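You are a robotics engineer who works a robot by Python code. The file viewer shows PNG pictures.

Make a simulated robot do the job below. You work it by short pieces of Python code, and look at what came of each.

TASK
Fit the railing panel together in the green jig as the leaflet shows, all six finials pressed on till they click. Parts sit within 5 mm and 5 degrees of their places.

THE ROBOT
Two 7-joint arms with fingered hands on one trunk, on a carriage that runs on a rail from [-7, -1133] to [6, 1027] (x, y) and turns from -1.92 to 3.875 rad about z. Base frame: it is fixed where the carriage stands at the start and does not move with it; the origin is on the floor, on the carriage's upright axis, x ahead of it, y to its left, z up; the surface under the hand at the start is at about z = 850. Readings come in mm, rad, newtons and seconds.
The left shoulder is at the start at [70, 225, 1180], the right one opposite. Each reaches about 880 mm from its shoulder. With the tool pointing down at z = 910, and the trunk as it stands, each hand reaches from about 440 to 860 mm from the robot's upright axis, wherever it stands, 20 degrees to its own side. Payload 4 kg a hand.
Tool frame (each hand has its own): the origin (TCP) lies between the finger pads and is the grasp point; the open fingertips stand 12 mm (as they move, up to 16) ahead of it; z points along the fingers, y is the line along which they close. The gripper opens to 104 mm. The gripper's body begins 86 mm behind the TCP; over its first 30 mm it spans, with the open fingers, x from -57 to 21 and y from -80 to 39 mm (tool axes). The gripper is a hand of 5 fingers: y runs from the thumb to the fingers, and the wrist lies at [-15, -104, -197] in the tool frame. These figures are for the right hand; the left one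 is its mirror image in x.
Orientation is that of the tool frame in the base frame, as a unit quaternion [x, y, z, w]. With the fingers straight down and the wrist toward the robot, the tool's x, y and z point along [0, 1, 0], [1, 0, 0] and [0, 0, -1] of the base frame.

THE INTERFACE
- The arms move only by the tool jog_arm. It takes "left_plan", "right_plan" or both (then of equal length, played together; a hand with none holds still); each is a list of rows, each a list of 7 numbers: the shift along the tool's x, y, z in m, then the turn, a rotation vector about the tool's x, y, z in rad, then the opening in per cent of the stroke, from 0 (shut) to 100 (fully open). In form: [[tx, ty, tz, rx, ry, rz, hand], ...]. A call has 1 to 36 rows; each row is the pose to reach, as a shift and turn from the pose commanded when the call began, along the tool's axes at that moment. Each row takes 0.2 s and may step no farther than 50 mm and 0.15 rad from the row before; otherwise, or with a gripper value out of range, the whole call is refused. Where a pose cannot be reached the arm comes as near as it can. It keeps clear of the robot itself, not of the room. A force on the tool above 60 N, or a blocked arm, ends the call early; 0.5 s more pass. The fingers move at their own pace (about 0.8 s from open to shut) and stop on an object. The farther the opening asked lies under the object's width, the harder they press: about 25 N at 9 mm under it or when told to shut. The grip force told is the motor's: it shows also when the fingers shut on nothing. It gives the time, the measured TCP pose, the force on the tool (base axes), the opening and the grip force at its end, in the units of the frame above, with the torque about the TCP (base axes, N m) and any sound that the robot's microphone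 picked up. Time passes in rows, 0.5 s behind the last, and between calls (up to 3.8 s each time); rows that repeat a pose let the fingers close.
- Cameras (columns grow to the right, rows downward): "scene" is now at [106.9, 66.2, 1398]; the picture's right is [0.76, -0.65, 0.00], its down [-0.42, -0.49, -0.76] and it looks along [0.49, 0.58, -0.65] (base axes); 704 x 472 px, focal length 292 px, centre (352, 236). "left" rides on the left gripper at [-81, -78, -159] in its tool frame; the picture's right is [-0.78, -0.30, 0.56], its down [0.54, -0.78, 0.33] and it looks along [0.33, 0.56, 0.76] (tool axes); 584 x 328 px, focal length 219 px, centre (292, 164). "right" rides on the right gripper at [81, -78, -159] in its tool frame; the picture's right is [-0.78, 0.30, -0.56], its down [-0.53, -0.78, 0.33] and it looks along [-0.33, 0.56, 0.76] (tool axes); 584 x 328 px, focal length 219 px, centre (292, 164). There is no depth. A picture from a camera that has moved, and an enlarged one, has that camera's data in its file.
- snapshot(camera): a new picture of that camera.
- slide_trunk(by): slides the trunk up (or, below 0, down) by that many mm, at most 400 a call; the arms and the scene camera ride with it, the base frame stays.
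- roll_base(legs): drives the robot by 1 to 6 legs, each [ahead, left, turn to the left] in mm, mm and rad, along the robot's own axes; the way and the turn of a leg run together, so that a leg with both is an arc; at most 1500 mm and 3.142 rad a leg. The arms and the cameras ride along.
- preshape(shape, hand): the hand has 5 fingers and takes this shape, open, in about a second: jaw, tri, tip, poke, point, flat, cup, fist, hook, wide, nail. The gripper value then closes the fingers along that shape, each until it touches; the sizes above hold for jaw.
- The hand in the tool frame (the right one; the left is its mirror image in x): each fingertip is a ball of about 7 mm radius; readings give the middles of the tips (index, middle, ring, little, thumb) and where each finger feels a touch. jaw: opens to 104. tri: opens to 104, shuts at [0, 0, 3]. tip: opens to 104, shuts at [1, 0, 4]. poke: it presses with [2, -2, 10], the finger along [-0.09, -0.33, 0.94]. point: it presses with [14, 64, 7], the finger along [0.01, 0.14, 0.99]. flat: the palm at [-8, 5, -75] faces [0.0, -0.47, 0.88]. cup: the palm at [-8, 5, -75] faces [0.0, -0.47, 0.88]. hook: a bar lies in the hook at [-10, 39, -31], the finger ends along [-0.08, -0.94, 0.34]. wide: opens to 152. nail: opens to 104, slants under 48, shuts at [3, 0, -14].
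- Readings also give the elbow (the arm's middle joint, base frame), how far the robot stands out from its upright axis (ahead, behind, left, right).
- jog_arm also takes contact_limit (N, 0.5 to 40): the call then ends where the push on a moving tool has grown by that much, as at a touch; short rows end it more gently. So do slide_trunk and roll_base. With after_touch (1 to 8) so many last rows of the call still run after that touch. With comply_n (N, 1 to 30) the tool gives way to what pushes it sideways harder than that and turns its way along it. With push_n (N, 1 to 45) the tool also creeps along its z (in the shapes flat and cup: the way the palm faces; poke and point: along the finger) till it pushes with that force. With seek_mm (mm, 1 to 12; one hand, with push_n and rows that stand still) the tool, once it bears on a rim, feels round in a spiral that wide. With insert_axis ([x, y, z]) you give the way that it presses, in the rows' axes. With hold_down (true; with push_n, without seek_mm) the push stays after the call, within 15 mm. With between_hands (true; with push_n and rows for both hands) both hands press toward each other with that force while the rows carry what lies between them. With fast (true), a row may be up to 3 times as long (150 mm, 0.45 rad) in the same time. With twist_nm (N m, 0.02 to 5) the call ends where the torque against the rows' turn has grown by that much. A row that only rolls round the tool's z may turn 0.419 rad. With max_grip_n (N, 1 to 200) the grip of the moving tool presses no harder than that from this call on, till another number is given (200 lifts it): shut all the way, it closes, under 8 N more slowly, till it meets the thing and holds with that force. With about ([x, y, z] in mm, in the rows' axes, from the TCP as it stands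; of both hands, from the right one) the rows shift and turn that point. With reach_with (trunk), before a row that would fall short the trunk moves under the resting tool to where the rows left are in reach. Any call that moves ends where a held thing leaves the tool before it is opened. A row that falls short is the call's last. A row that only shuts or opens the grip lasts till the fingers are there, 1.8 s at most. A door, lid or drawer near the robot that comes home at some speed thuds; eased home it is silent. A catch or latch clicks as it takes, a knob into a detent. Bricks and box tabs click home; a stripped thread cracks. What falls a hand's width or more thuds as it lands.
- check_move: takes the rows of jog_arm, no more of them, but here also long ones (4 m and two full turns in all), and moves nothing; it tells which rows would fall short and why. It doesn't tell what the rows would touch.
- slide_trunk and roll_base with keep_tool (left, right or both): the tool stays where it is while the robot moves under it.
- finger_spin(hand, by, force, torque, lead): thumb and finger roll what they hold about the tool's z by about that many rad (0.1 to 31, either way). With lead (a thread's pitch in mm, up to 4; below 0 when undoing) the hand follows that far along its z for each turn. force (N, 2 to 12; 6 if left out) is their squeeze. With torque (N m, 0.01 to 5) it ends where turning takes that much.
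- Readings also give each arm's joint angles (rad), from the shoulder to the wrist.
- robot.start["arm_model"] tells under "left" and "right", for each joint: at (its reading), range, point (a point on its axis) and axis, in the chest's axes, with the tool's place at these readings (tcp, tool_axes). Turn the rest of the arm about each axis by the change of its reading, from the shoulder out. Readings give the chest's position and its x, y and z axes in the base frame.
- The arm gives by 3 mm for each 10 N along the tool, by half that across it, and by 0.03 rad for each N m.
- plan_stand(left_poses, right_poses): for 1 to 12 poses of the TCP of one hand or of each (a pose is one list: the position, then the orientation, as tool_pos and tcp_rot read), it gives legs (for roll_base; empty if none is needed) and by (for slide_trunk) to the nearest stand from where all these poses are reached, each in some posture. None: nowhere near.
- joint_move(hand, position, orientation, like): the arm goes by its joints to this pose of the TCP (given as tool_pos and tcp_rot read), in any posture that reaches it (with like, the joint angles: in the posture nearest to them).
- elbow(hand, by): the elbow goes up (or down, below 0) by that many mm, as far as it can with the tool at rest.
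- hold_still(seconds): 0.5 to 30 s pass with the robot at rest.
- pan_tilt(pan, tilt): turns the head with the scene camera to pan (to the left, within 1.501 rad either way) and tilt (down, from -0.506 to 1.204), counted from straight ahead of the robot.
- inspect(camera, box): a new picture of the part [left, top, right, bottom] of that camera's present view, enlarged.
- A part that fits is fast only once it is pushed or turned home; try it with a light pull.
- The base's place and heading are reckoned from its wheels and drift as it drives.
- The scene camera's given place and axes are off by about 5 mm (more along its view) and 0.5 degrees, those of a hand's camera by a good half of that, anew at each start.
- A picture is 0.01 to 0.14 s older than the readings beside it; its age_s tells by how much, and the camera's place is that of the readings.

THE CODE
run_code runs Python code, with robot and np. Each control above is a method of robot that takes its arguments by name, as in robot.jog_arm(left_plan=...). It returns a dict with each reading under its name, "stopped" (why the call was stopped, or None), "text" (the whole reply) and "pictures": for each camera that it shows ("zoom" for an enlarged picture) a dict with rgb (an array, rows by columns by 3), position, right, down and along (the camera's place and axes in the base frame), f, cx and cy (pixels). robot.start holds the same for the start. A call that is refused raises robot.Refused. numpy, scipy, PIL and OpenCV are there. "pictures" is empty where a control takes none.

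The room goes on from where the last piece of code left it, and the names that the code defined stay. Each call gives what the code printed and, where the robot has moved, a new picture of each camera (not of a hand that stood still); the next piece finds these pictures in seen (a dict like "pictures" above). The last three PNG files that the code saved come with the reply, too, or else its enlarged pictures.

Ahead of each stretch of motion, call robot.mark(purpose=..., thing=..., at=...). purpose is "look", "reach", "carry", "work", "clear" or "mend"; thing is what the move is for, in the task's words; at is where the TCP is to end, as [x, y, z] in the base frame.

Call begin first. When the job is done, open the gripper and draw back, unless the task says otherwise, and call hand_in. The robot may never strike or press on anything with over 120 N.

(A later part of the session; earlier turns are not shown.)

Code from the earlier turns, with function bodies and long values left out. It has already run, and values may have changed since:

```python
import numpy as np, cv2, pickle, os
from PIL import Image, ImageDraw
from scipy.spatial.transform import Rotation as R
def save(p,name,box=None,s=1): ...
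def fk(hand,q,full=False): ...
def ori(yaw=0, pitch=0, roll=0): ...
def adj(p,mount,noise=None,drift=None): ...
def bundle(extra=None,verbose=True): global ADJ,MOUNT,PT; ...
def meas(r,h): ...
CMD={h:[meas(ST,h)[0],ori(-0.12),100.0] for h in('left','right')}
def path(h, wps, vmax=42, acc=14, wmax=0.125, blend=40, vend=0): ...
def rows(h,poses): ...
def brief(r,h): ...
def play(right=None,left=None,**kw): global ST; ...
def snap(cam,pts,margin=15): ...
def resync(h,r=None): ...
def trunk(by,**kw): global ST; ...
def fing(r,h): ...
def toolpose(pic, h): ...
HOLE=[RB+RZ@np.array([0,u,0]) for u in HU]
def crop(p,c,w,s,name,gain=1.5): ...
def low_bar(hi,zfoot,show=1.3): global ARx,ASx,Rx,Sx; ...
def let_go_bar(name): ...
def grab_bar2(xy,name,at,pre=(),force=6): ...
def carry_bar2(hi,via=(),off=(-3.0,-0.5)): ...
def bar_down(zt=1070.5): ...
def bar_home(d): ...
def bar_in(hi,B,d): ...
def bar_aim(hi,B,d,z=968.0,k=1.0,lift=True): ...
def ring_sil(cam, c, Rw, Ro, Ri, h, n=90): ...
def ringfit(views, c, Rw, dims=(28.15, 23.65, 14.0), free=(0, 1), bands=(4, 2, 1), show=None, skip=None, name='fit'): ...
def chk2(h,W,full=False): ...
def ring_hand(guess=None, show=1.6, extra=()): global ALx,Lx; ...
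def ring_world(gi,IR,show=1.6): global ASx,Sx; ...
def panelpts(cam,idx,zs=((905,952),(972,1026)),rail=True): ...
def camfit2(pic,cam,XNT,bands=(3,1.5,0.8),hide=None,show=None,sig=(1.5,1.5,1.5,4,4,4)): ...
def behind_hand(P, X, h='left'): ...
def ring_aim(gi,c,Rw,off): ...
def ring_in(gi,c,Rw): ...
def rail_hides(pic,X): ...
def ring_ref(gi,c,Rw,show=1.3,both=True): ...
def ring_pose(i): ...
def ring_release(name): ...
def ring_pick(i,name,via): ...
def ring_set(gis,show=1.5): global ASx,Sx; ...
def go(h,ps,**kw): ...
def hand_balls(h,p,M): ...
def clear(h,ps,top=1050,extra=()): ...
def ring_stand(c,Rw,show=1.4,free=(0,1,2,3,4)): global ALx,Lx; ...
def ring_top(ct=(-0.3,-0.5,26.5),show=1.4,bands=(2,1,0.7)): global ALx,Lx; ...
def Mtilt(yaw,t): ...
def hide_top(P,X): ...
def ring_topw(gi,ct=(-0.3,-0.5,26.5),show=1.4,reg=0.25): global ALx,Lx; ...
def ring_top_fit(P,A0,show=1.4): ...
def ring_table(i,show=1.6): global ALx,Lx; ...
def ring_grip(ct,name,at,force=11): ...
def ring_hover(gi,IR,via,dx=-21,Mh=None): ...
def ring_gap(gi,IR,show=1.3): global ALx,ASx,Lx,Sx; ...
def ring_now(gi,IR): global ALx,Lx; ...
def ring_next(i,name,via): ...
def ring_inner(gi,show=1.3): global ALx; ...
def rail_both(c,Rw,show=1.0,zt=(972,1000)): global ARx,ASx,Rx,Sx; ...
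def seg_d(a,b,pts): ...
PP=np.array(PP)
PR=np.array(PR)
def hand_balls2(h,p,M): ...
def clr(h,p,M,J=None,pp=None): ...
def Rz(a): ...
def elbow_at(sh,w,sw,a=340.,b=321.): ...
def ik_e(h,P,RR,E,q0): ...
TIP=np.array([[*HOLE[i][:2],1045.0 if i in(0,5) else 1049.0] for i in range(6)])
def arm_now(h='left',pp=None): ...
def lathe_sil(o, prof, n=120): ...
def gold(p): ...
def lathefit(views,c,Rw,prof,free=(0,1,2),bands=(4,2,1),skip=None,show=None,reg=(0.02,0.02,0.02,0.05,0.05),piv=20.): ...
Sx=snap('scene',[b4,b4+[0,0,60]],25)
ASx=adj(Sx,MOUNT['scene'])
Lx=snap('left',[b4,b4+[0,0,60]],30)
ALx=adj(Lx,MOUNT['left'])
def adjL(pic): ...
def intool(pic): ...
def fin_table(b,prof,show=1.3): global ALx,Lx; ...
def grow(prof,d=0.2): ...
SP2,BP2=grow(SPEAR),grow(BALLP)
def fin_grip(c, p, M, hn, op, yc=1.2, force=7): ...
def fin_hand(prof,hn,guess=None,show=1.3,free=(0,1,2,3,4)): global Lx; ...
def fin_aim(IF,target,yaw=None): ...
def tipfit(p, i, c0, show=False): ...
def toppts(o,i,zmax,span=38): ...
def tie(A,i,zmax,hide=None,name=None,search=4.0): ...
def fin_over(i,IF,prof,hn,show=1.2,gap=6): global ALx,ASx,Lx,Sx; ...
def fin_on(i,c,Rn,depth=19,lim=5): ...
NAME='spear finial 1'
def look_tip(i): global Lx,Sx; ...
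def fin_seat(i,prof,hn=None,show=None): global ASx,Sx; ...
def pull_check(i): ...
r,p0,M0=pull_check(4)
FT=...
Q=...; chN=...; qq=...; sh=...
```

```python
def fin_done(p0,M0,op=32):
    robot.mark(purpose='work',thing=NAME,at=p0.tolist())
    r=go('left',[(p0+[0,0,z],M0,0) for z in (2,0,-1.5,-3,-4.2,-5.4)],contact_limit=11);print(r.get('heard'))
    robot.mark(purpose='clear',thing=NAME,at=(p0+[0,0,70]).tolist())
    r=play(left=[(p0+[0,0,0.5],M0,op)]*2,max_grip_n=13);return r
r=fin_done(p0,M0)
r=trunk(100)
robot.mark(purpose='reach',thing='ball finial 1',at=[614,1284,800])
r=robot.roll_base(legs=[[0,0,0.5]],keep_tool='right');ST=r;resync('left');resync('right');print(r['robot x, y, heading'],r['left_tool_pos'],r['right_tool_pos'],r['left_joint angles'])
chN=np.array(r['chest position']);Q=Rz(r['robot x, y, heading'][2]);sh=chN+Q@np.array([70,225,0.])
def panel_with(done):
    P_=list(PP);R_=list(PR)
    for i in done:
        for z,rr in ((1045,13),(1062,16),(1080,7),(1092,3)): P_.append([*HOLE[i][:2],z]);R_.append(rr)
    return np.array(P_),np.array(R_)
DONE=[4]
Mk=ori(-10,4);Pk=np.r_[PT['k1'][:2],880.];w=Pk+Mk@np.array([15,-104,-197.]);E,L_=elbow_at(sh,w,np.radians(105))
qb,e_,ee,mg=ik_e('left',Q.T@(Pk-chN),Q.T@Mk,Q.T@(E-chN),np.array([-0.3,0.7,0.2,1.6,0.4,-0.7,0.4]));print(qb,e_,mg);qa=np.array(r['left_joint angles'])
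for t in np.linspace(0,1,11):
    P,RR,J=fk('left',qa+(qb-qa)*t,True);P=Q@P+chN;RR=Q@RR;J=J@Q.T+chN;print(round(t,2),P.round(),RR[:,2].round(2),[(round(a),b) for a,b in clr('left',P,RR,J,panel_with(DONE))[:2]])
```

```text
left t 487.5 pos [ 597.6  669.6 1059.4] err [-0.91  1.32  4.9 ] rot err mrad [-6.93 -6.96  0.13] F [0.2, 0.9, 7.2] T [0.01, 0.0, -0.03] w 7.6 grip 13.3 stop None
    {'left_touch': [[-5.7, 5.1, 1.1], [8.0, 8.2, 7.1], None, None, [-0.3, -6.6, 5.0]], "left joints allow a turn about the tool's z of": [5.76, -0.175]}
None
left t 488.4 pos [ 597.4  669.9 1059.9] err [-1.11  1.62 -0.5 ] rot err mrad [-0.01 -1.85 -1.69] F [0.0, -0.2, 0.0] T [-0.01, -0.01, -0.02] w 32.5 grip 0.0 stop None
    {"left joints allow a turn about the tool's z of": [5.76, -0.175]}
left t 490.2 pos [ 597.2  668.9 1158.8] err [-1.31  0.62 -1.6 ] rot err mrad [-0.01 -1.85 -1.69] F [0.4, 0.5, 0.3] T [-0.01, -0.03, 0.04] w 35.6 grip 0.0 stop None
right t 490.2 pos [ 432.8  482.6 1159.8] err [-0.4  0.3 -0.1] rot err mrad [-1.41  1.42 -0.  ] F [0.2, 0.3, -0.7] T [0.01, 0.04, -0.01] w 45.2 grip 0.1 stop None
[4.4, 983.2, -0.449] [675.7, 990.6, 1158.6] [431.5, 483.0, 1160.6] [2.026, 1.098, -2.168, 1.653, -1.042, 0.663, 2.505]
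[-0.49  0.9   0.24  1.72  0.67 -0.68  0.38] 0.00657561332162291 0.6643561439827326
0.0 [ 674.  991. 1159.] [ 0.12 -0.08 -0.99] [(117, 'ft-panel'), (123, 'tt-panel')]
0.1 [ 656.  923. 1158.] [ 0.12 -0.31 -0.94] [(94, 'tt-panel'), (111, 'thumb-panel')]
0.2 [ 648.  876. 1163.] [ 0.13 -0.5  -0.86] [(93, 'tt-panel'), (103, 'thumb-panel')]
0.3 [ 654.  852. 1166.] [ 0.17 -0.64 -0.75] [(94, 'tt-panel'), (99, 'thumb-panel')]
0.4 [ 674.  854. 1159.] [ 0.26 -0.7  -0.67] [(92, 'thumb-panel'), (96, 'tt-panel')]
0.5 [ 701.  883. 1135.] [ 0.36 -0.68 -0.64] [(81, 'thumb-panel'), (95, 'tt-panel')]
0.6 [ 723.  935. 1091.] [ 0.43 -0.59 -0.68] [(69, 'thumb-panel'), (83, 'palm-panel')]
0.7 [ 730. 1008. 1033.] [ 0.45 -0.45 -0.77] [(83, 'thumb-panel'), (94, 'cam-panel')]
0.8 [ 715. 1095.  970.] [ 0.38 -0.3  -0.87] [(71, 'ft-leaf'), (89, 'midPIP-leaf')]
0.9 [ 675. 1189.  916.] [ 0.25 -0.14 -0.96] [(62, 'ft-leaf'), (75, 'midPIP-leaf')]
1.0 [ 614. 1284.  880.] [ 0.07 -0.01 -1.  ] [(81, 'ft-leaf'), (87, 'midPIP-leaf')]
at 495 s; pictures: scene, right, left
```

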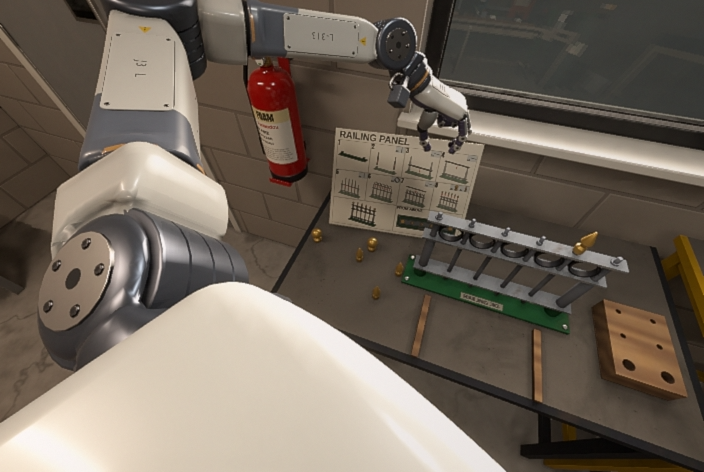

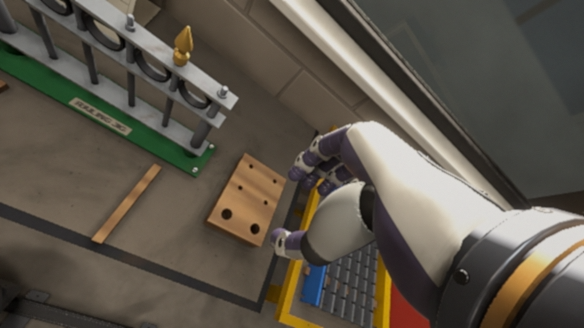

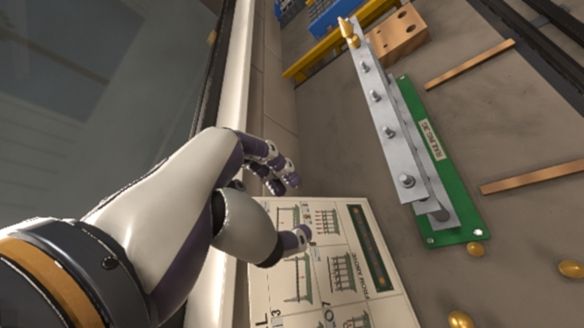

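```python
Pk=np.r_[PT['k1'][:2]-[8,0],965.];w=Pk+Mk@np.array([15,-104,-197.]);E,L_=elbow_at(sh,w,np.radians(108))
qb,e_,ee,mg=ik_e('left',Q.T@(Pk-chN),Q.T@Mk,Q.T@(E-chN),qb);print(qb,mg)
r=robot.joint_move(hand='left',position=Pk.tolist(),orientation=R.from_matrix(Mk).as_quat().tolist(),like=qb.tolist());ST=r
CMD['left']=[Pk.copy(),Mk.copy(),CMD['left'][2]];brief(r,'left');print(r['left_joint angles'],r['left_elbow'])
bk=np.r_[PT['k1'][:2],780.3]
r=go('left',path('left',[(bk+[-1,0,68],Mk,42)],vmax=32,acc=9))
def fin_table(b,prof,show=1.3):
    global Lx,ALx
    Lx=snap('left',[b,b+[0,0,60]],45);ALx=adjL(Lx);p,M=toolpose(Lx,'left')
    c,_,info=lathefit([ALx],b,np.eye(3),prof,free=(0,1,2),reg=(0.02,0.02,0.05,0,0));print('free z',c,info)
    c,_,info=lathefit([ALx],np.r_[c[:2],b[2]],np.eye(3),prof,free=(0,1),show=show);print('base',c,'in tool',M.T@(c-p),info);return c,p,M
c,p,M=fin_table(bk,BP2)
```

```text
[-0.61  0.93  0.49  1.92  0.77 -0.88  0.37] 0.5444609912117597
left t 500.3 pos [ 606.2 1284.2  964.7] err [-0.09  0.13 -0.3 ] rot err mrad [-3.98 -2.25 -1.27] F [-0.3, -1.0, 0.2] T [0.0, 0.0, 0.01] w 35.6 grip 0.0 stop None
[-0.599, 0.911, 0.496, 1.923, 0.771, -0.885, 0.356] [198.7, 1444.2, 1167.0]
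left t 502.2 pos [ 615.4 1284.   847.9] err [ 2.11 -0.07 -0.4 ] rot err mrad [-1.17 -2.5  -1.18] F [-0.3, 0.1, 0.0] T [-0.01, 0.0, 0.03] w 44.8 grip 0.1 stop None
    {"left joints allow a turn about the tool's z of": [0.349, -3.84]}
free z [ 614.76 1283.75  778.06] [(142, 0.89)]
base [ 613.5  1282.92  780.3 ] in tool [-1.79 -5.99 66.66] [(143, 0.76)]
at 502 s; pictures: scene, left, fit0.png
```

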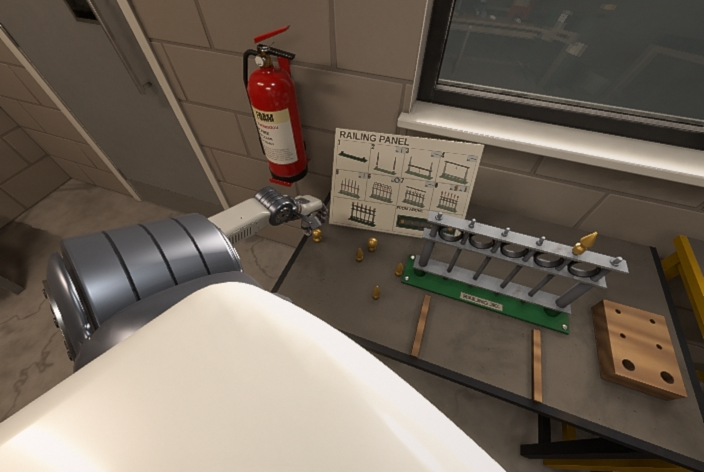

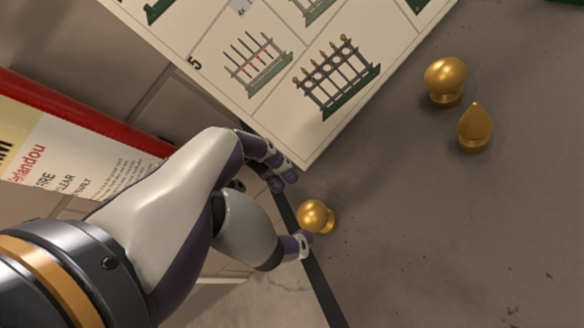

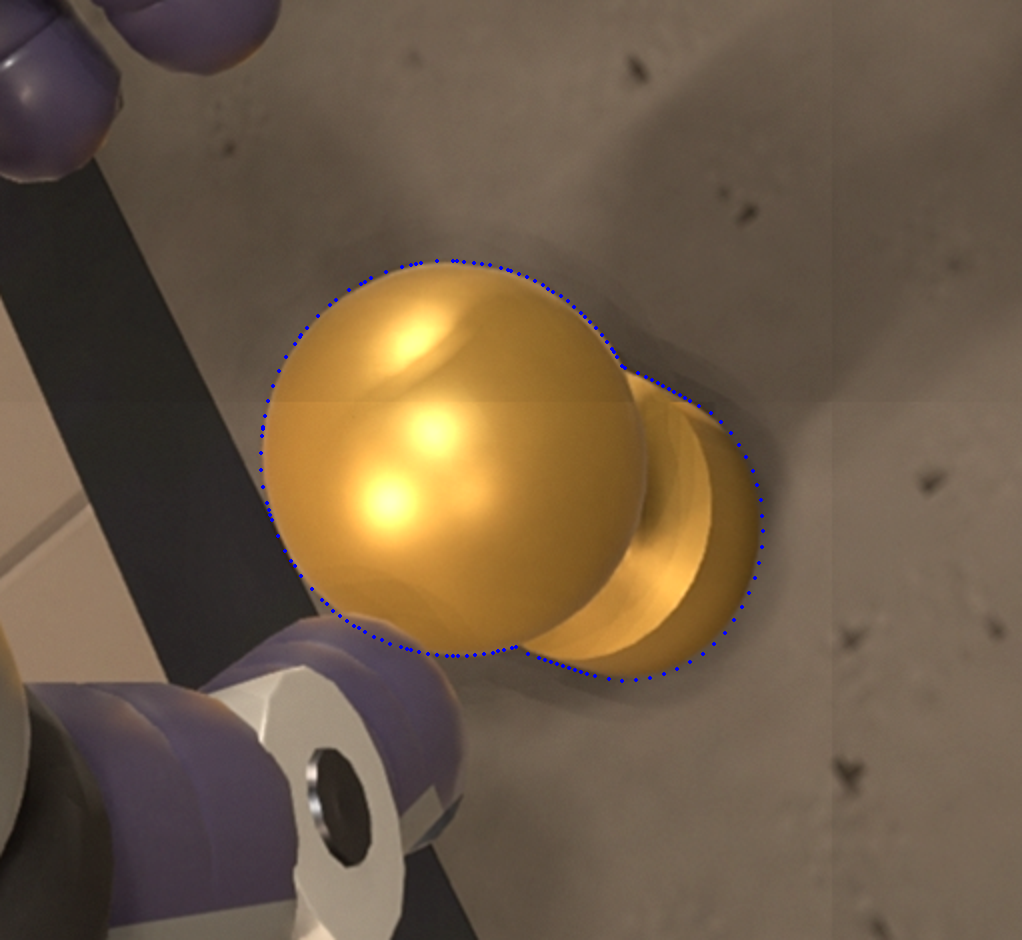

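```python
import inspect as _I
S0=robot.snapshot(camera='scene')['pictures']['scene'];L0=robot.snapshot(camera='left')['pictures']['left']
Image.fromarray(S0['rgb']).resize((1408,944),Image.BICUBIC).save('a.png');Image.fromarray(L0['rgb']).resize((1168,656),Image.BICUBIC).save('b.png')
```

```text
at 502 s; pictures: a.png, b.png
```

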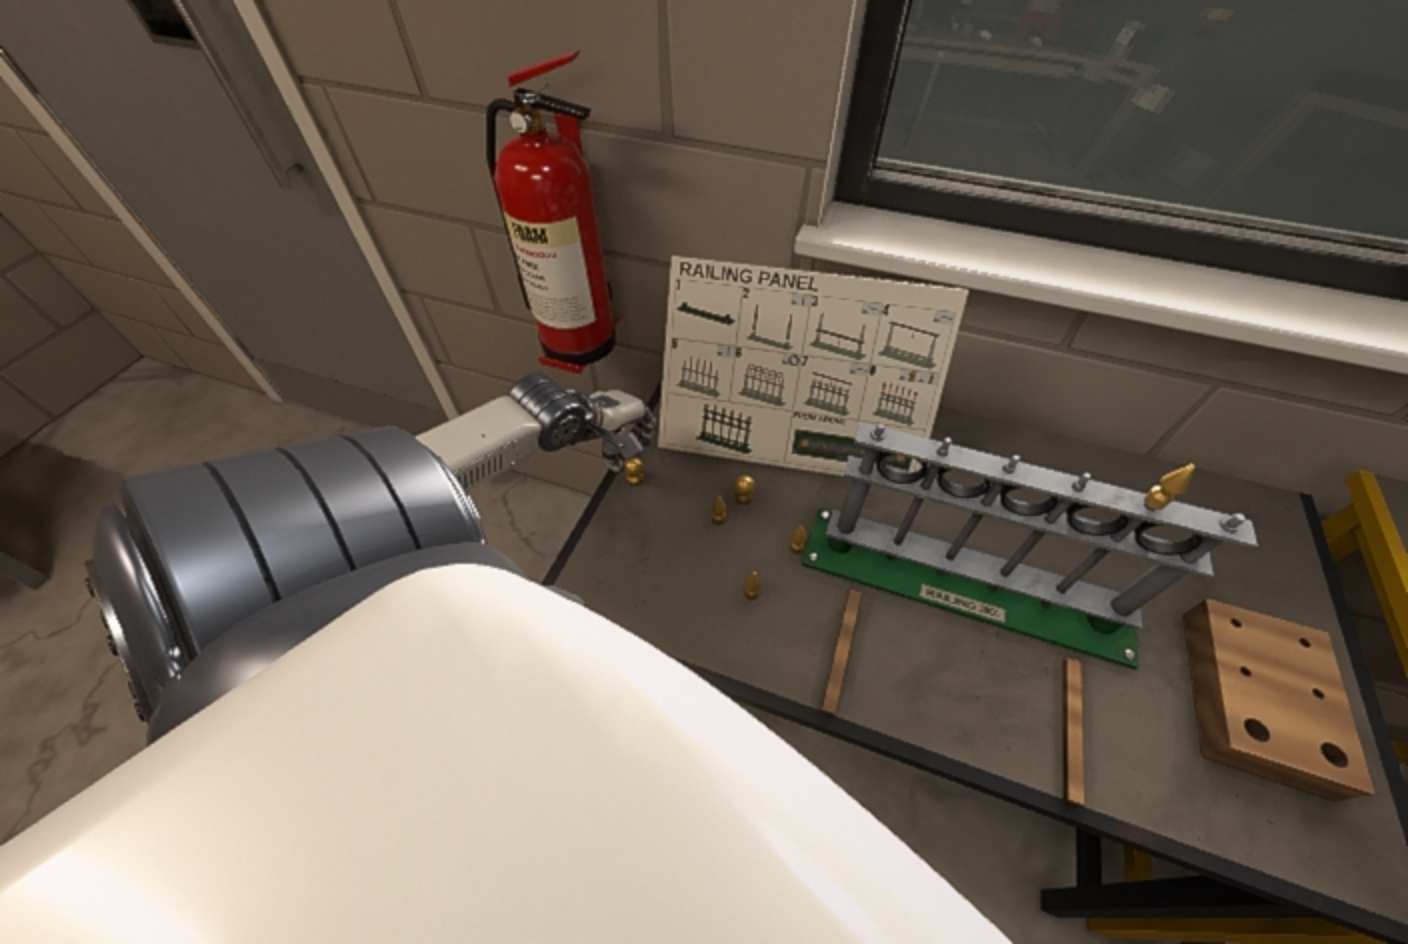

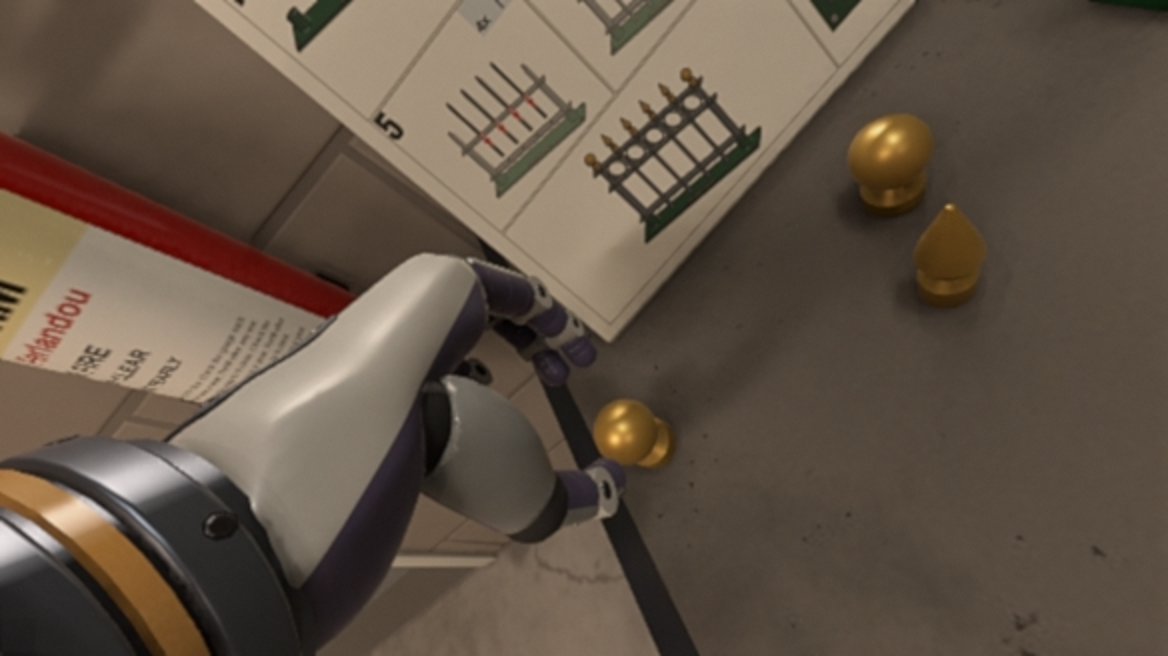

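```python
NAME='ball finial';robot.mark(purpose='reach',thing=NAME,at=[613,1283,800])
r=fin_grip(c,p,M,16.3,41,yc=0.8)
IF=fin_hand(BP2,16.3)
```

```text
shift [ -2.57  -1.74 -47.08]
left t 504.0 pos [ 612.1 1282.9  801.1] err [ 1.38  0.58 -0.12] rot err mrad [-1.17 -2.5  -1.18] F [0.1, 0.8, 0.1] T [-0.03, -0.01, 0.0] w 42.8 grip 0.1 stop None
    {"left joints allow a turn about the tool's z of": [0.175, -3.665]}
touch before None
left t 505.9 pos [ 612.1 1283.   801.4] err [1.38 0.68 0.18] rot err mrad [-1.17 -2.5  -1.18] F [0.2, -0.6, -0.1] T [0.04, 0.01, 0.0] w 15.9 grip 3.2 stop None
    {'left_mean force': [-0.04, -0.16, -0.01], 'left_touch': [[-5.7, 10.0, -1.8], [6.2, 7.7, 1.9], None, None, [0.9, -13.6, -2.3]], "left joints allow a turn about the tool's z of": [0.175, -3.665]}
   tips [[-9.4, 12.5, 3.5], [9.3, 13.2, 4.3], [25.6, -6.6, -55.7], [36.7, -8.4, -61.4], [-0.4, -17.9, 2.4]] touch [[-5.7, 10.0, -1.8], [6.2, 7.7, 1.9], None, None, [0.9, -13.6, -2.3]] meanF [-0.04, -0.16, -0.01]
foot in tool [ 1.7  -0.95 26.12] neck [1.98 0.79 9.92] lean deg [0.99 6.1 ] [(123, 0.68)]
at 506 s; pictures: scene, left, fit0.png
```

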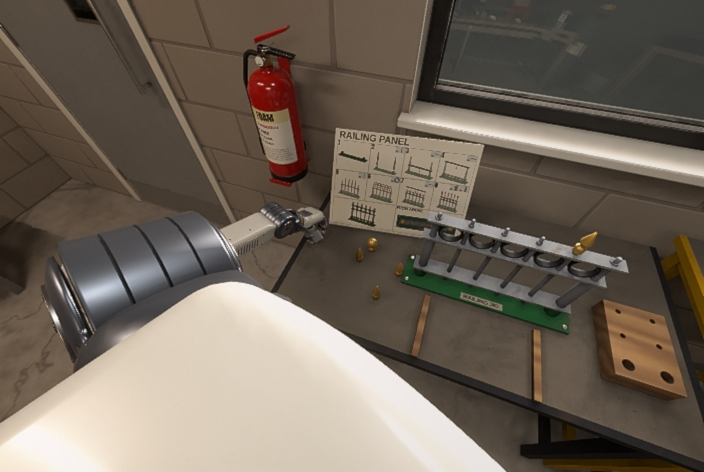

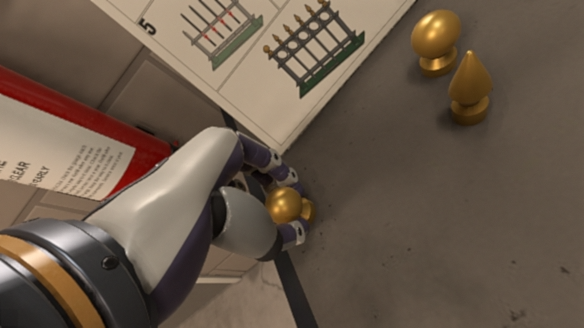

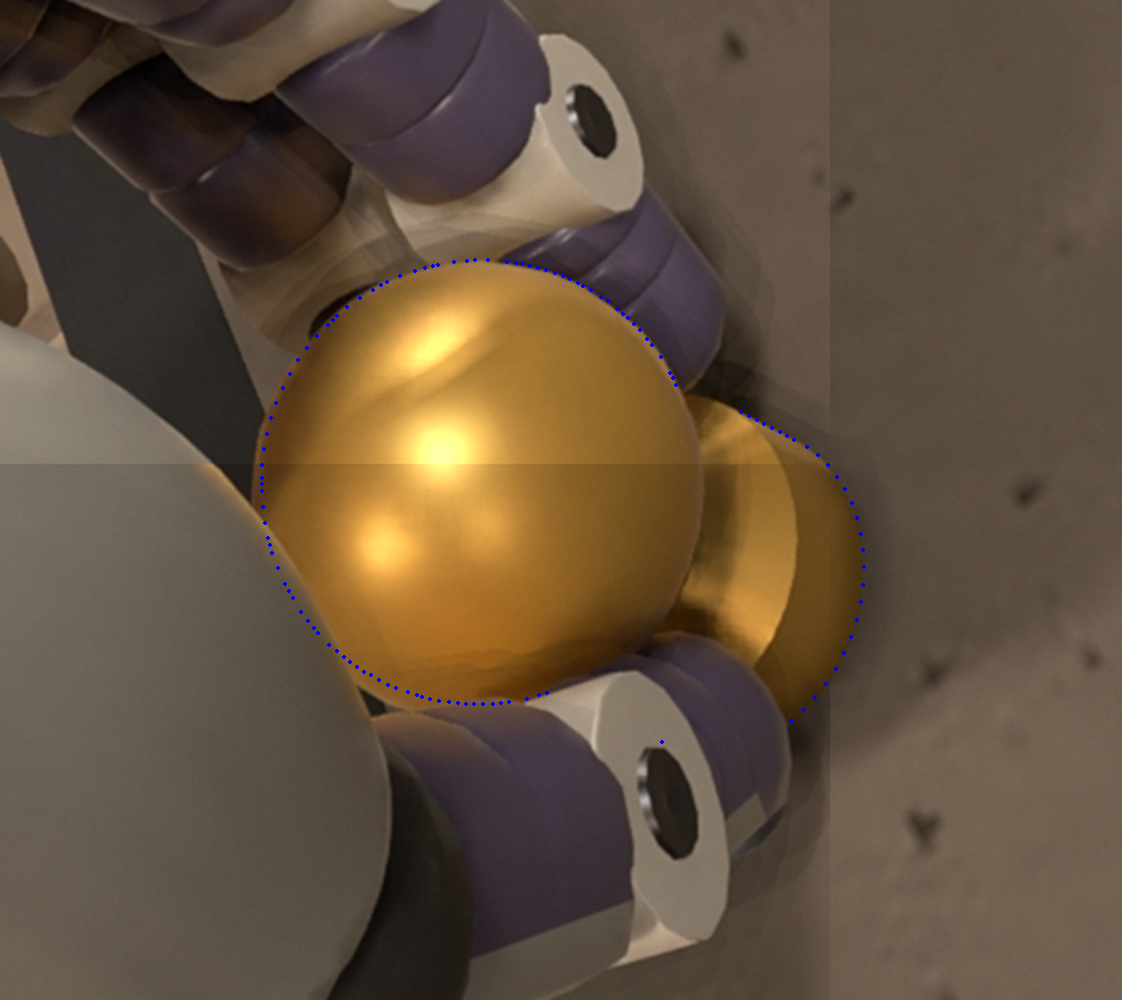

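```python
p,M=meas(ST,'left');g0=M.T@(np.array([613.5,1282.9,780.3])-p);print(g0)
IF=fin_hand(BP2,16.3,guess=(g0,M.T),free=(0,1,3,4))
```

```text
[ 0.16 -0.14 21.15]
foot in tool [-0.02 -2.53 21.16] neck [-0.27 -1.63  4.89] lean deg [-0.86  3.16] [(121, 0.74)]
at 506 s; pictures: fit0.png
```

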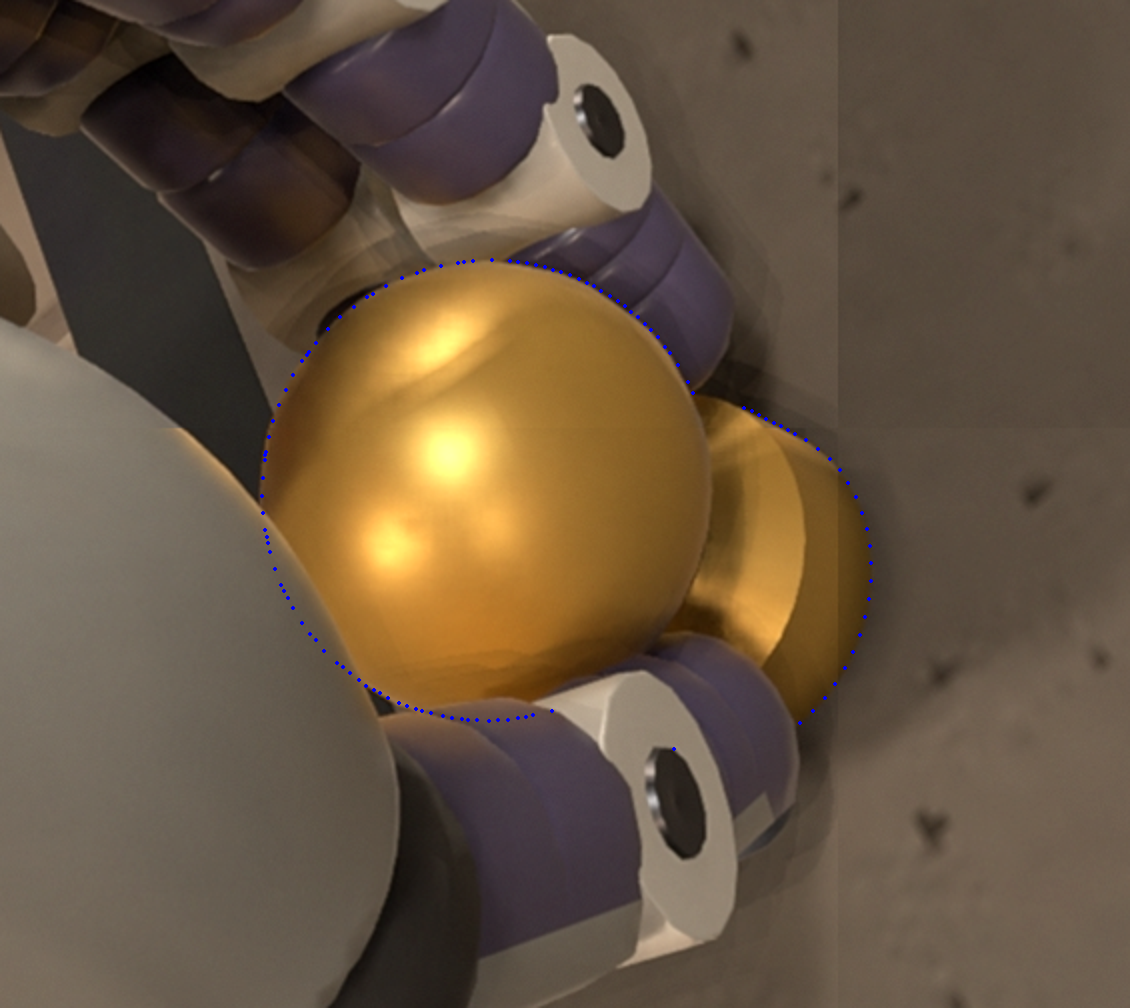

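```python
i=5;IFk=IF
p1,M1=fin_aim(IF,TIP[5]+[0,0,8],yaw=-30);p0,M0=CMD['left'][:2];print(p1,M1)
W=[(p0+[0,0,60],M0,0,25,40),(np.array([560,1090,1085.]),ori(-18,3),0,42,120),(np.array([560,690,1125.]),M1,0,42,70),(p1+[0,0,25],M1,0,22,20),(p1,M1,0,9)]
ps=path('left',W);print(len(ps))
pp=panel_with(DONE)
def pclear(ps,pp,IF=None,n=3):
    out=[]
    for k,(p_,M_,g_) in enumerate(ps):
        c_=clr('left',p_,M_,None,pp)[0];f=99
        if IF is not None:
            f=min((np.linalg.norm(pp[0]-(p_+M_@(IF[0]+IF[1][:,2]*z)),axis=1)-pp[1]).min()-rr for z,rr in((8,14),(32,16)))
        out.append((k,p_.round().tolist(),round(c_[0]),c_[1],round(f)))
    return out
for o in pclear(ps,pp,IF): print(o)
print(clr('left',p1-[0,0,22],M1,None,pp)[:5])
print(robot.check_move(left_plan=rows('left',ps[:36]))['text'][:500])
```

```text
[ 601.17  594.72 1074.27] [[ 0.5   0.87  0.04]
 [ 0.87 -0.5  -0.04]
 [-0.02  0.06 -1.  ]]
29
(0, [611.0, 1282.0, 810.0], 49, 'ft-leaf', 298)
(1, [611.0, 1282.0, 831.0], 60, 'ft-leaf', 298)
(2, [610.0, 1279.0, 855.0], 73, 'ft-leaf', 297)
(3, [607.0, 1267.0, 879.0], 89, 'ft-leaf', 287)
(4, [601.0, 1246.0, 904.0], 109, 'ft-leaf', 266)
(5, [594.0, 1219.0, 934.0], 133, 'ft-leaf', 236)
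(6, [587.0, 1193.0, 965.0], 158, 'ft-leaf', 210)
(7, [580.0, 1167.0, 995.0], 169, 'idxPIP-panel', 184)
(8, [574.0, 1139.0, 1024.0], 145, 'idxPIP-panel', 156)
(9, [568.0, 1108.0, 1049.0], 120, 'ft-panel', 128)
(10, [564.0, 1073.0, 1069.0], 92, 'ft-panel', 98)
(11, [562.0, 1035.0, 1084.0], 65, 'ft-panel', 71)
(12, [560.0, 995.0, 1094.0], 40, 'ft-panel', 49)
(13, [560.0, 955.0, 1098.0], 33, 'ft-panel', 36)
(14, [560.0, 915.0, 1103.0], 42, 'ft-panel', 47)
(15, [560.0, 874.0, 1107.0], 42, 'ft-panel', 41)
(16, [560.0, 834.0, 1111.0], 46, 'ft-panel', 48)
(17, [560.0, 793.0, 1115.0], 53, 'ft-panel', 48)
(18, [560.0, 753.0, 1119.0], 52, 'ft-panel', 51)
(19, [562.0, 714.0, 1121.0], 32, 'ft-panel', 47)
(20, [566.0, 688.0, 1120.0], 16, 'ft-panel', 27)
(21, [571.0, 667.0, 1118.0], 14, 'ft-panel', 16)
(22, [578.0, 648.0, 1114.0], 23, 'ft-panel', 14)
(23, [586.0, 629.0, 1108.0], 32, 'tt-panel', 23)
(24, [595.0, 610.0, 1103.0], 37, 'ft-panel', 23)
(25, [600.0, 598.0, 1098.0], 34, 'tt-panel', 15)
(26, [601.0, 595.0, 1090.0], 26, 'tt-panel', 7)
(27, [601.0, 595.0, 1081.0], 19, 'tt-panel', -2)
(28, [601.0, 595.0, 1074.0], 13, 'tt-panel', -9)
[(np.float64(4.440800643334189), 'tt-panel'), (np.float64(5.910073335218204), 'ft-panel'), (np.float64(26.458003631602537), 'palm-panel'), (np.float64(28.931741773992904), 'thumb-panel'), (np.float64(47.253888928360766), 'litPIP-panel')]
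every row is in reach
left fingertips at the last pose, as now bent (base frame): [[608.0, 580.0, 1071.0], [617.0, 596.0, 1071.0], [605.0, 622.0, 1128.0], [610.0, 632.0, 1135.0], [586.0, 604.0, 1070.0]]
at 506 s; pictures: scene
```

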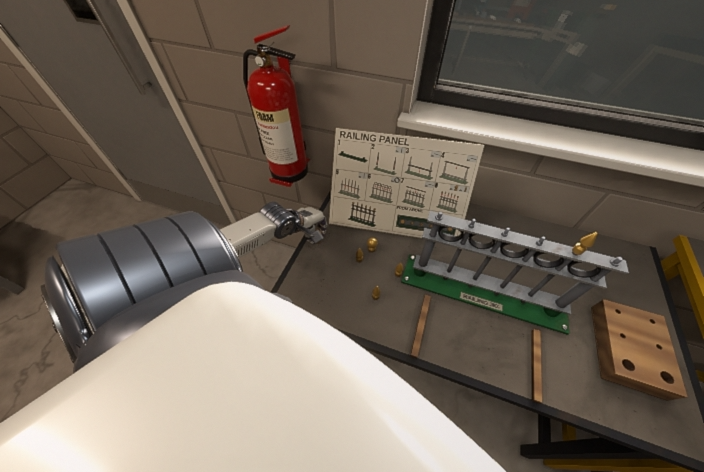

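```python
W=[(p0+[0,0,60],M0,0,22,40),(np.array([555,1090,1085.]),ori(-18,3),0,42,120),(np.array([548,650,1130.]),M1,0,42,70),(p1+[0,0,25],M1,0,22,20),(p1,M1,0,9)]
ps=path('left',W);print(len(ps),sorted(pclear(ps[:-4],pp,IF),key=lambda o:min(o[2],o[4]))[:3])
robot.mark(purpose='carry',thing=NAME,at=p1.tolist())
r=go('left',ps,max_grip_n=13);fing(r,'left');arm_now('left',pp)
IF=fin_hand(BP2,16.3,guess=IFk,free=(0,1,3,4))
c,Rn=fin_over(i,IF,BP2,16.3)
```

```text
29 [(24, [590.0, 606.0, 1106.0], 39, 'ft-panel', 25), (20, [549.0, 683.0, 1126.0], 29, 'ft-panel', 42), (21, [554.0, 655.0, 1125.0], 32, 'ft-panel', 36)]
left t 512.3 pos [ 601.3  594.9 1074.2] err [ 0.13  0.18 -0.07] rot err mrad [-5.39 -0.15  0.59] F [-0.2, -0.3, -0.6] T [0.03, 0.0, -0.01] w 12.3 grip 13.1 stop None
    {'left_touch': [[-8.3, 7.7, 4.1], [6.1, 8.0, 2.9], None, None, [-0.1, -10.7, 1.3]], "left joints allow a turn about the tool's z of": [1.222, -0.698]}
   tips [[-9.6, 9.8, 4.1], [8.7, 11.0, 3.5], [24.6, -3.3, -64.8], [37.2, -4.7, -69.9], [0.2, -14.9, 2.5]] touch [[-8.3, 7.7, 4.1], [6.1, 8.0, 2.9], None, None, [-0.1, -10.7, 1.3]] meanF None
elbow [ 442.1  982.7 1241.6] [1.244, -0.052, -1.225, 0.99, 0.55, -1.227, 0.96] [(13, 'tt-panel'), (17, 'ft-panel'), (42, 'thumb-panel'), (44, 'palm-panel'), (56, 'litPIP-panel')]
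foot in tool [-0.63 -1.31 21.1 ] neck [0.24 0.1  4.89] lean deg [3.06 4.97] [(90, 0.9)]
tie [0.46 0.62] 81 85
tie [-1.05  1.3 ] 56 56
foot off tip [ 2.28 -2.26  9.77] lean deg [2.23 2.73] [(88, 0.88), (86, 0.88)] | by hand alone [ 3.19 -2.05  8.05]
at 512 s; pictures: scene, left, fit0.png, fit1.png
```

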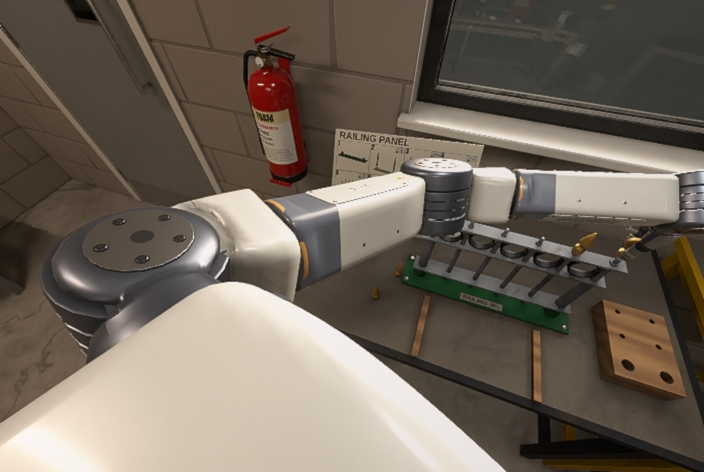

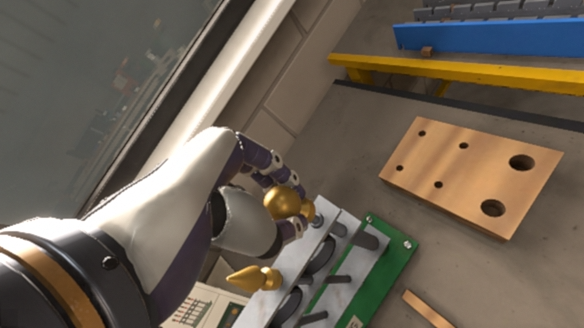

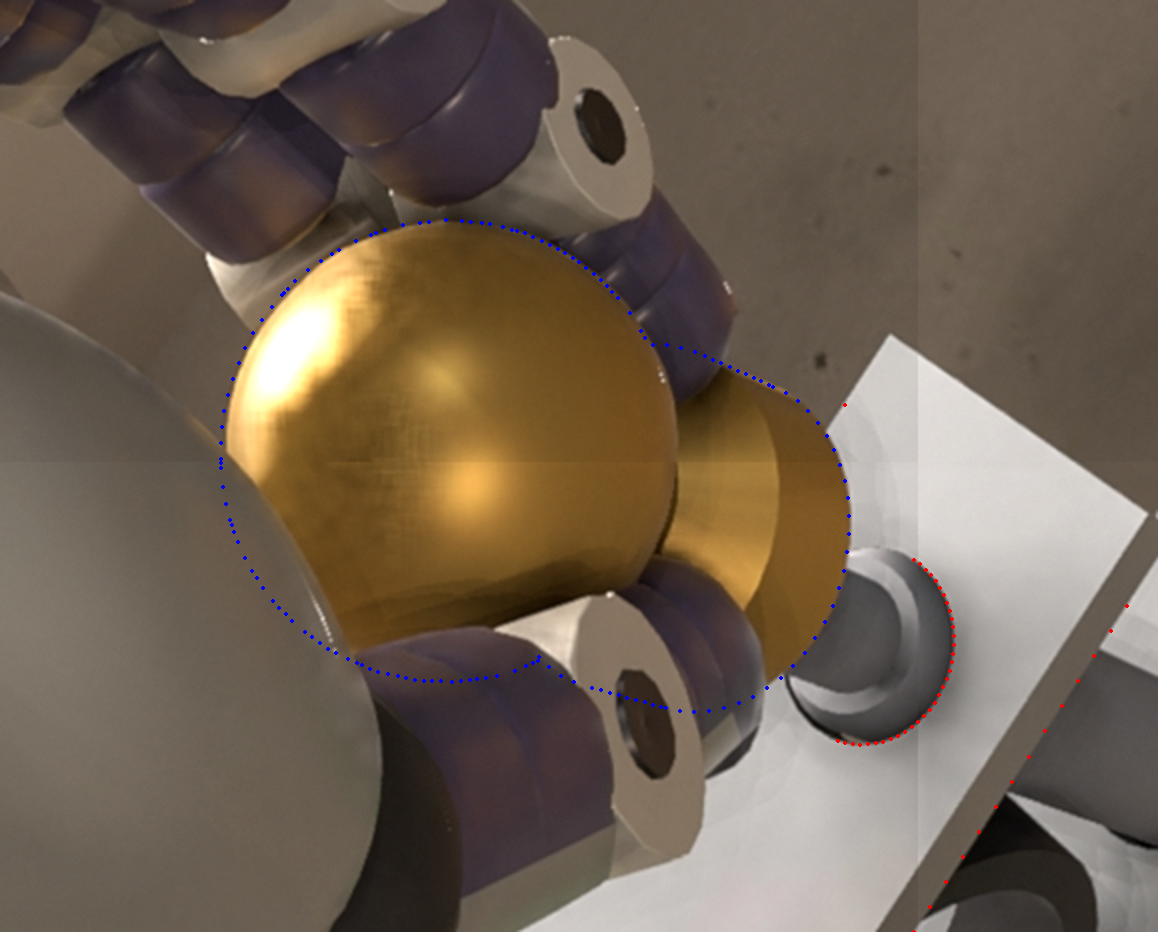

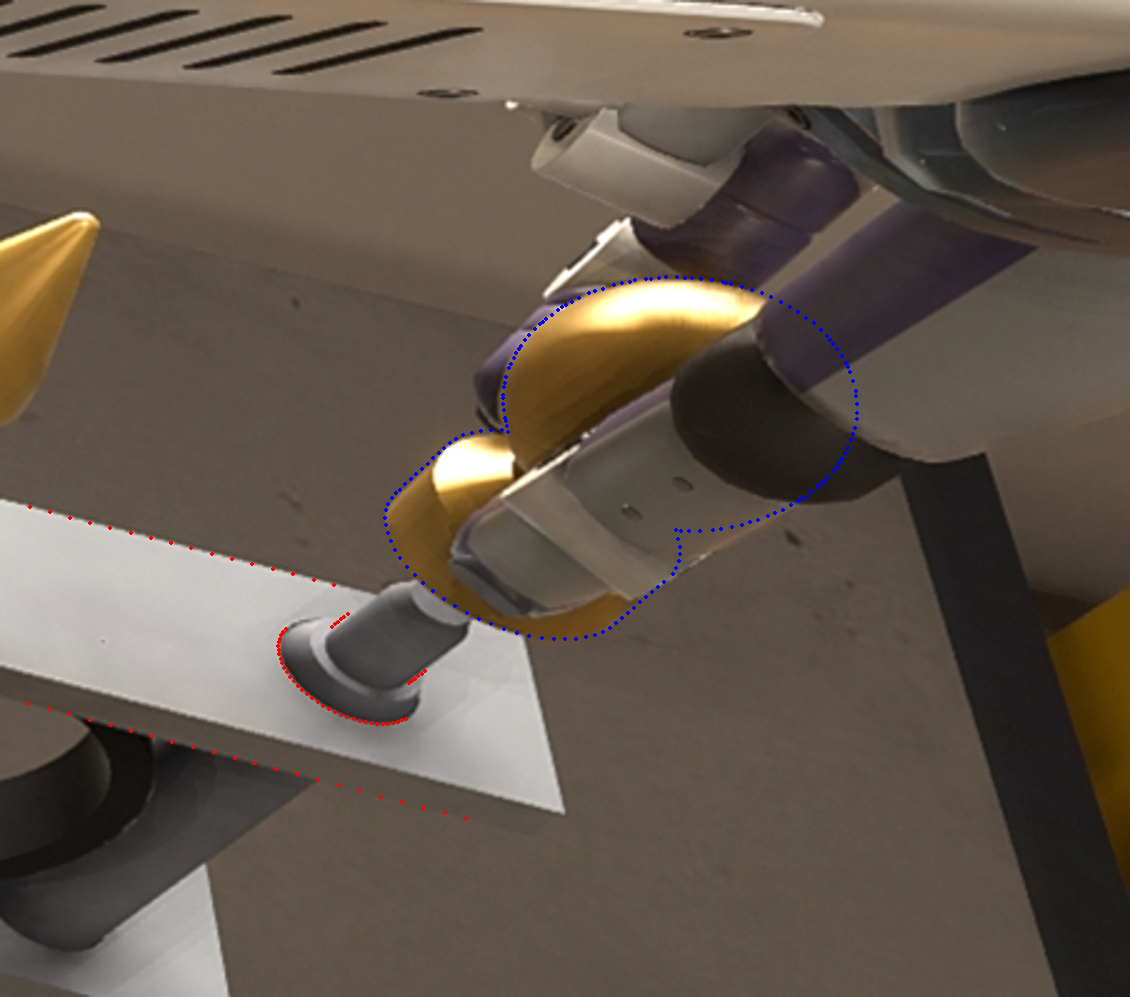

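```python
r,z0=fin_on(i,c,Rn);print(r['text'][:300])
cs=fin_seat(i,BP2,16.3,show=1.2)
```

```text
left t 519.9 pos [ 598.3  594.6 1051.2] err [ 0.17 -1.45  5.69] rot err mrad [ 1.3   0.78 -1.97] F [0.6, -1.1, -0.3] T [0.02, -0.08, 0.06] w 12.9 grip 13.2 stop stopped in row 35 (left hand): the force on the tool changed by as much as was asked; the commanded pose now lies on the row's line, as far along as the tool got
    {'left_touch': [[-7.4, 7.4, 1.6], [5.7, 8.0, 6.0], None, None, [0.3, -11.2, 0.6]], "left joints allow a turn about the tool's z of": [1.222, -0.524], 'heard': 'snap', 'stopped in row 35 (left hand)': "the force on the tool changed by as much as was asked; the commanded pose now lies on the row's line, as far along as the tool got"}
   tips [[-8.3, 9.4, 2.5], [8.7, 11.0, 3.5], [24.6, -3.3, -64.8], [37.2, -4.7, -69.9], [1.3, -14.9, 1.7]] touch [[-7.4, 7.4, 1.6], [5.7, 8.0, 6.0], None, None, [0.3, -11.2, 0.6]] meanF None
foot below the top by 13.2 [('heard', 'snap')]
time_s: 519.9
left_tool_pos: [598.3, 594.6, 1051.2]
left_tcp_rot: [0.866, 0.498, 0.036, 0.016]
left_contact_force: [0.6, -1.1, -0.3]
left_wrist_torque: [0.02, -0.08, 0.06]
left_grip_width: 12.9
left_grasp_force: 13.2
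left_shape: tri
left_fingertips: [[-8.3, 9.4, 2.5], [8.7, 11.0, 3.5], [24.6, -3.3, 
tie [-0.12 -3.15] 42 53
seat [  0.    -1.   -17.96] z 1027.0 [(84, 0.69)]
at 520 s; pictures: scene, left, fit0.png
```

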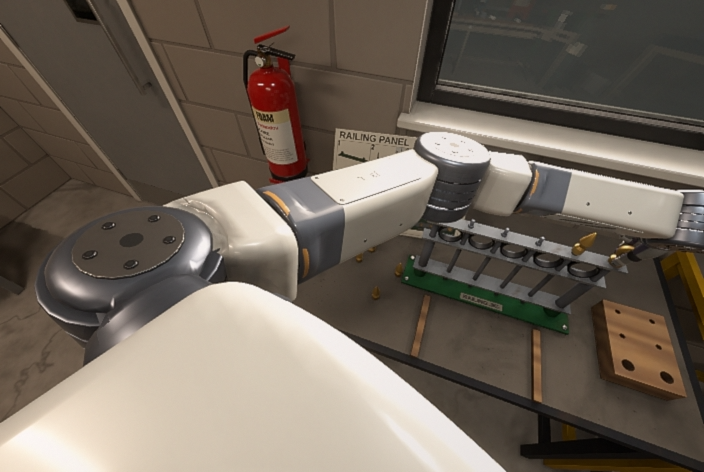

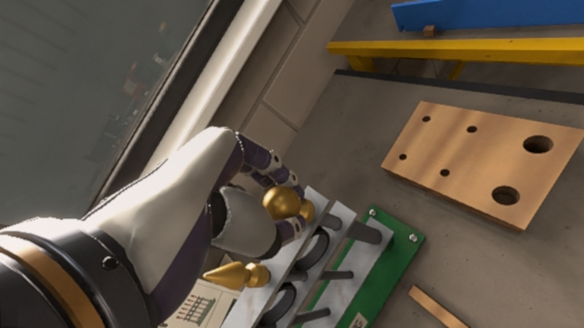

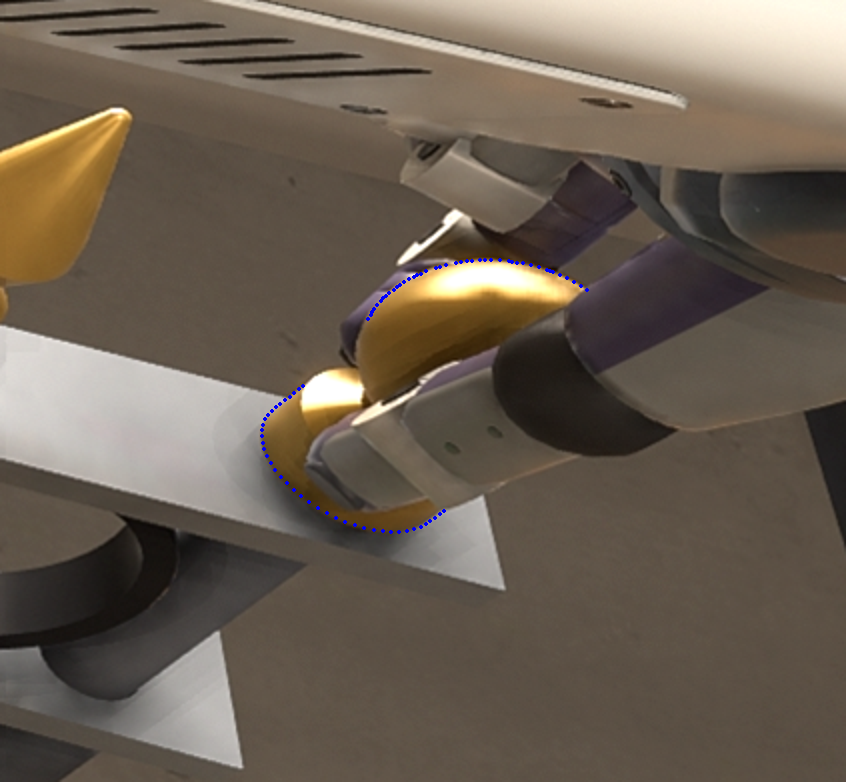

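```python
print(CMD['left'][0],meas(ST,'left')[0])
def pull_check2(i,dz=2.5):
    p0,M0=CMD['left'][:2];z0=meas(ST,'left')[0][2]
    r=play(left=[(p0+[0,0,dz/2],M0,0)]+[(p0+[0,0,dz],M0,0)]*3);print('pull',r.get('left_mean force'),r.get('heard'),'rose',r['left_tool_pos'][2]-z0);fing(r,'left')
    S=snap('scene',[HOLE[i]-[0,40,176],HOLE[i]+[0,40,100]],14);save(S,'c.png');return r,p0,M0
robot.mark(purpose='work',thing=NAME,at=(CMD['left'][0]+[0,0,3]).tolist())
r,p0,M0=pull_check2(i,3)
```

```text
[ 598.13  596.05 1051.2 ] [ 598.3  594.6 1051.2]
left t 520.7 pos [ 598.5  595.3 1051.8] err [ 0.37 -0.75 -2.4 ] rot err mrad [ 1.23  0.81 -0.23] F [-0.2, -0.7, -6.9] T [0.0, -0.02, -0.02] w 12.6 grip 13.2 stop None
    {'left_mean force': [0.0, -0.14, -4.85], 'left_touch': [[-6.1, 7.8, 1.1], [6.0, 7.4, 5.2], None, None, [0.9, -10.8, -0.8]], "left joints allow a turn about the tool's z of": [1.222, -0.524]}
pull [0.0, -0.14, -4.85] None rose 0.599999999999909
   tips [[-8.0, 10.4, 1.9], [8.7, 11.0, 3.5], [24.6, -3.3, -64.8], [37.2, -4.7, -69.9], [1.3, -14.9, 1.7]] touch [[-6.1, 7.8, 1.1], [6.0, 7.4, 5.2], None, None, [0.9, -10.8, -0.8]] meanF [0.0, -0.14, -4.85]
at 521 s; pictures: scene, c.png
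```

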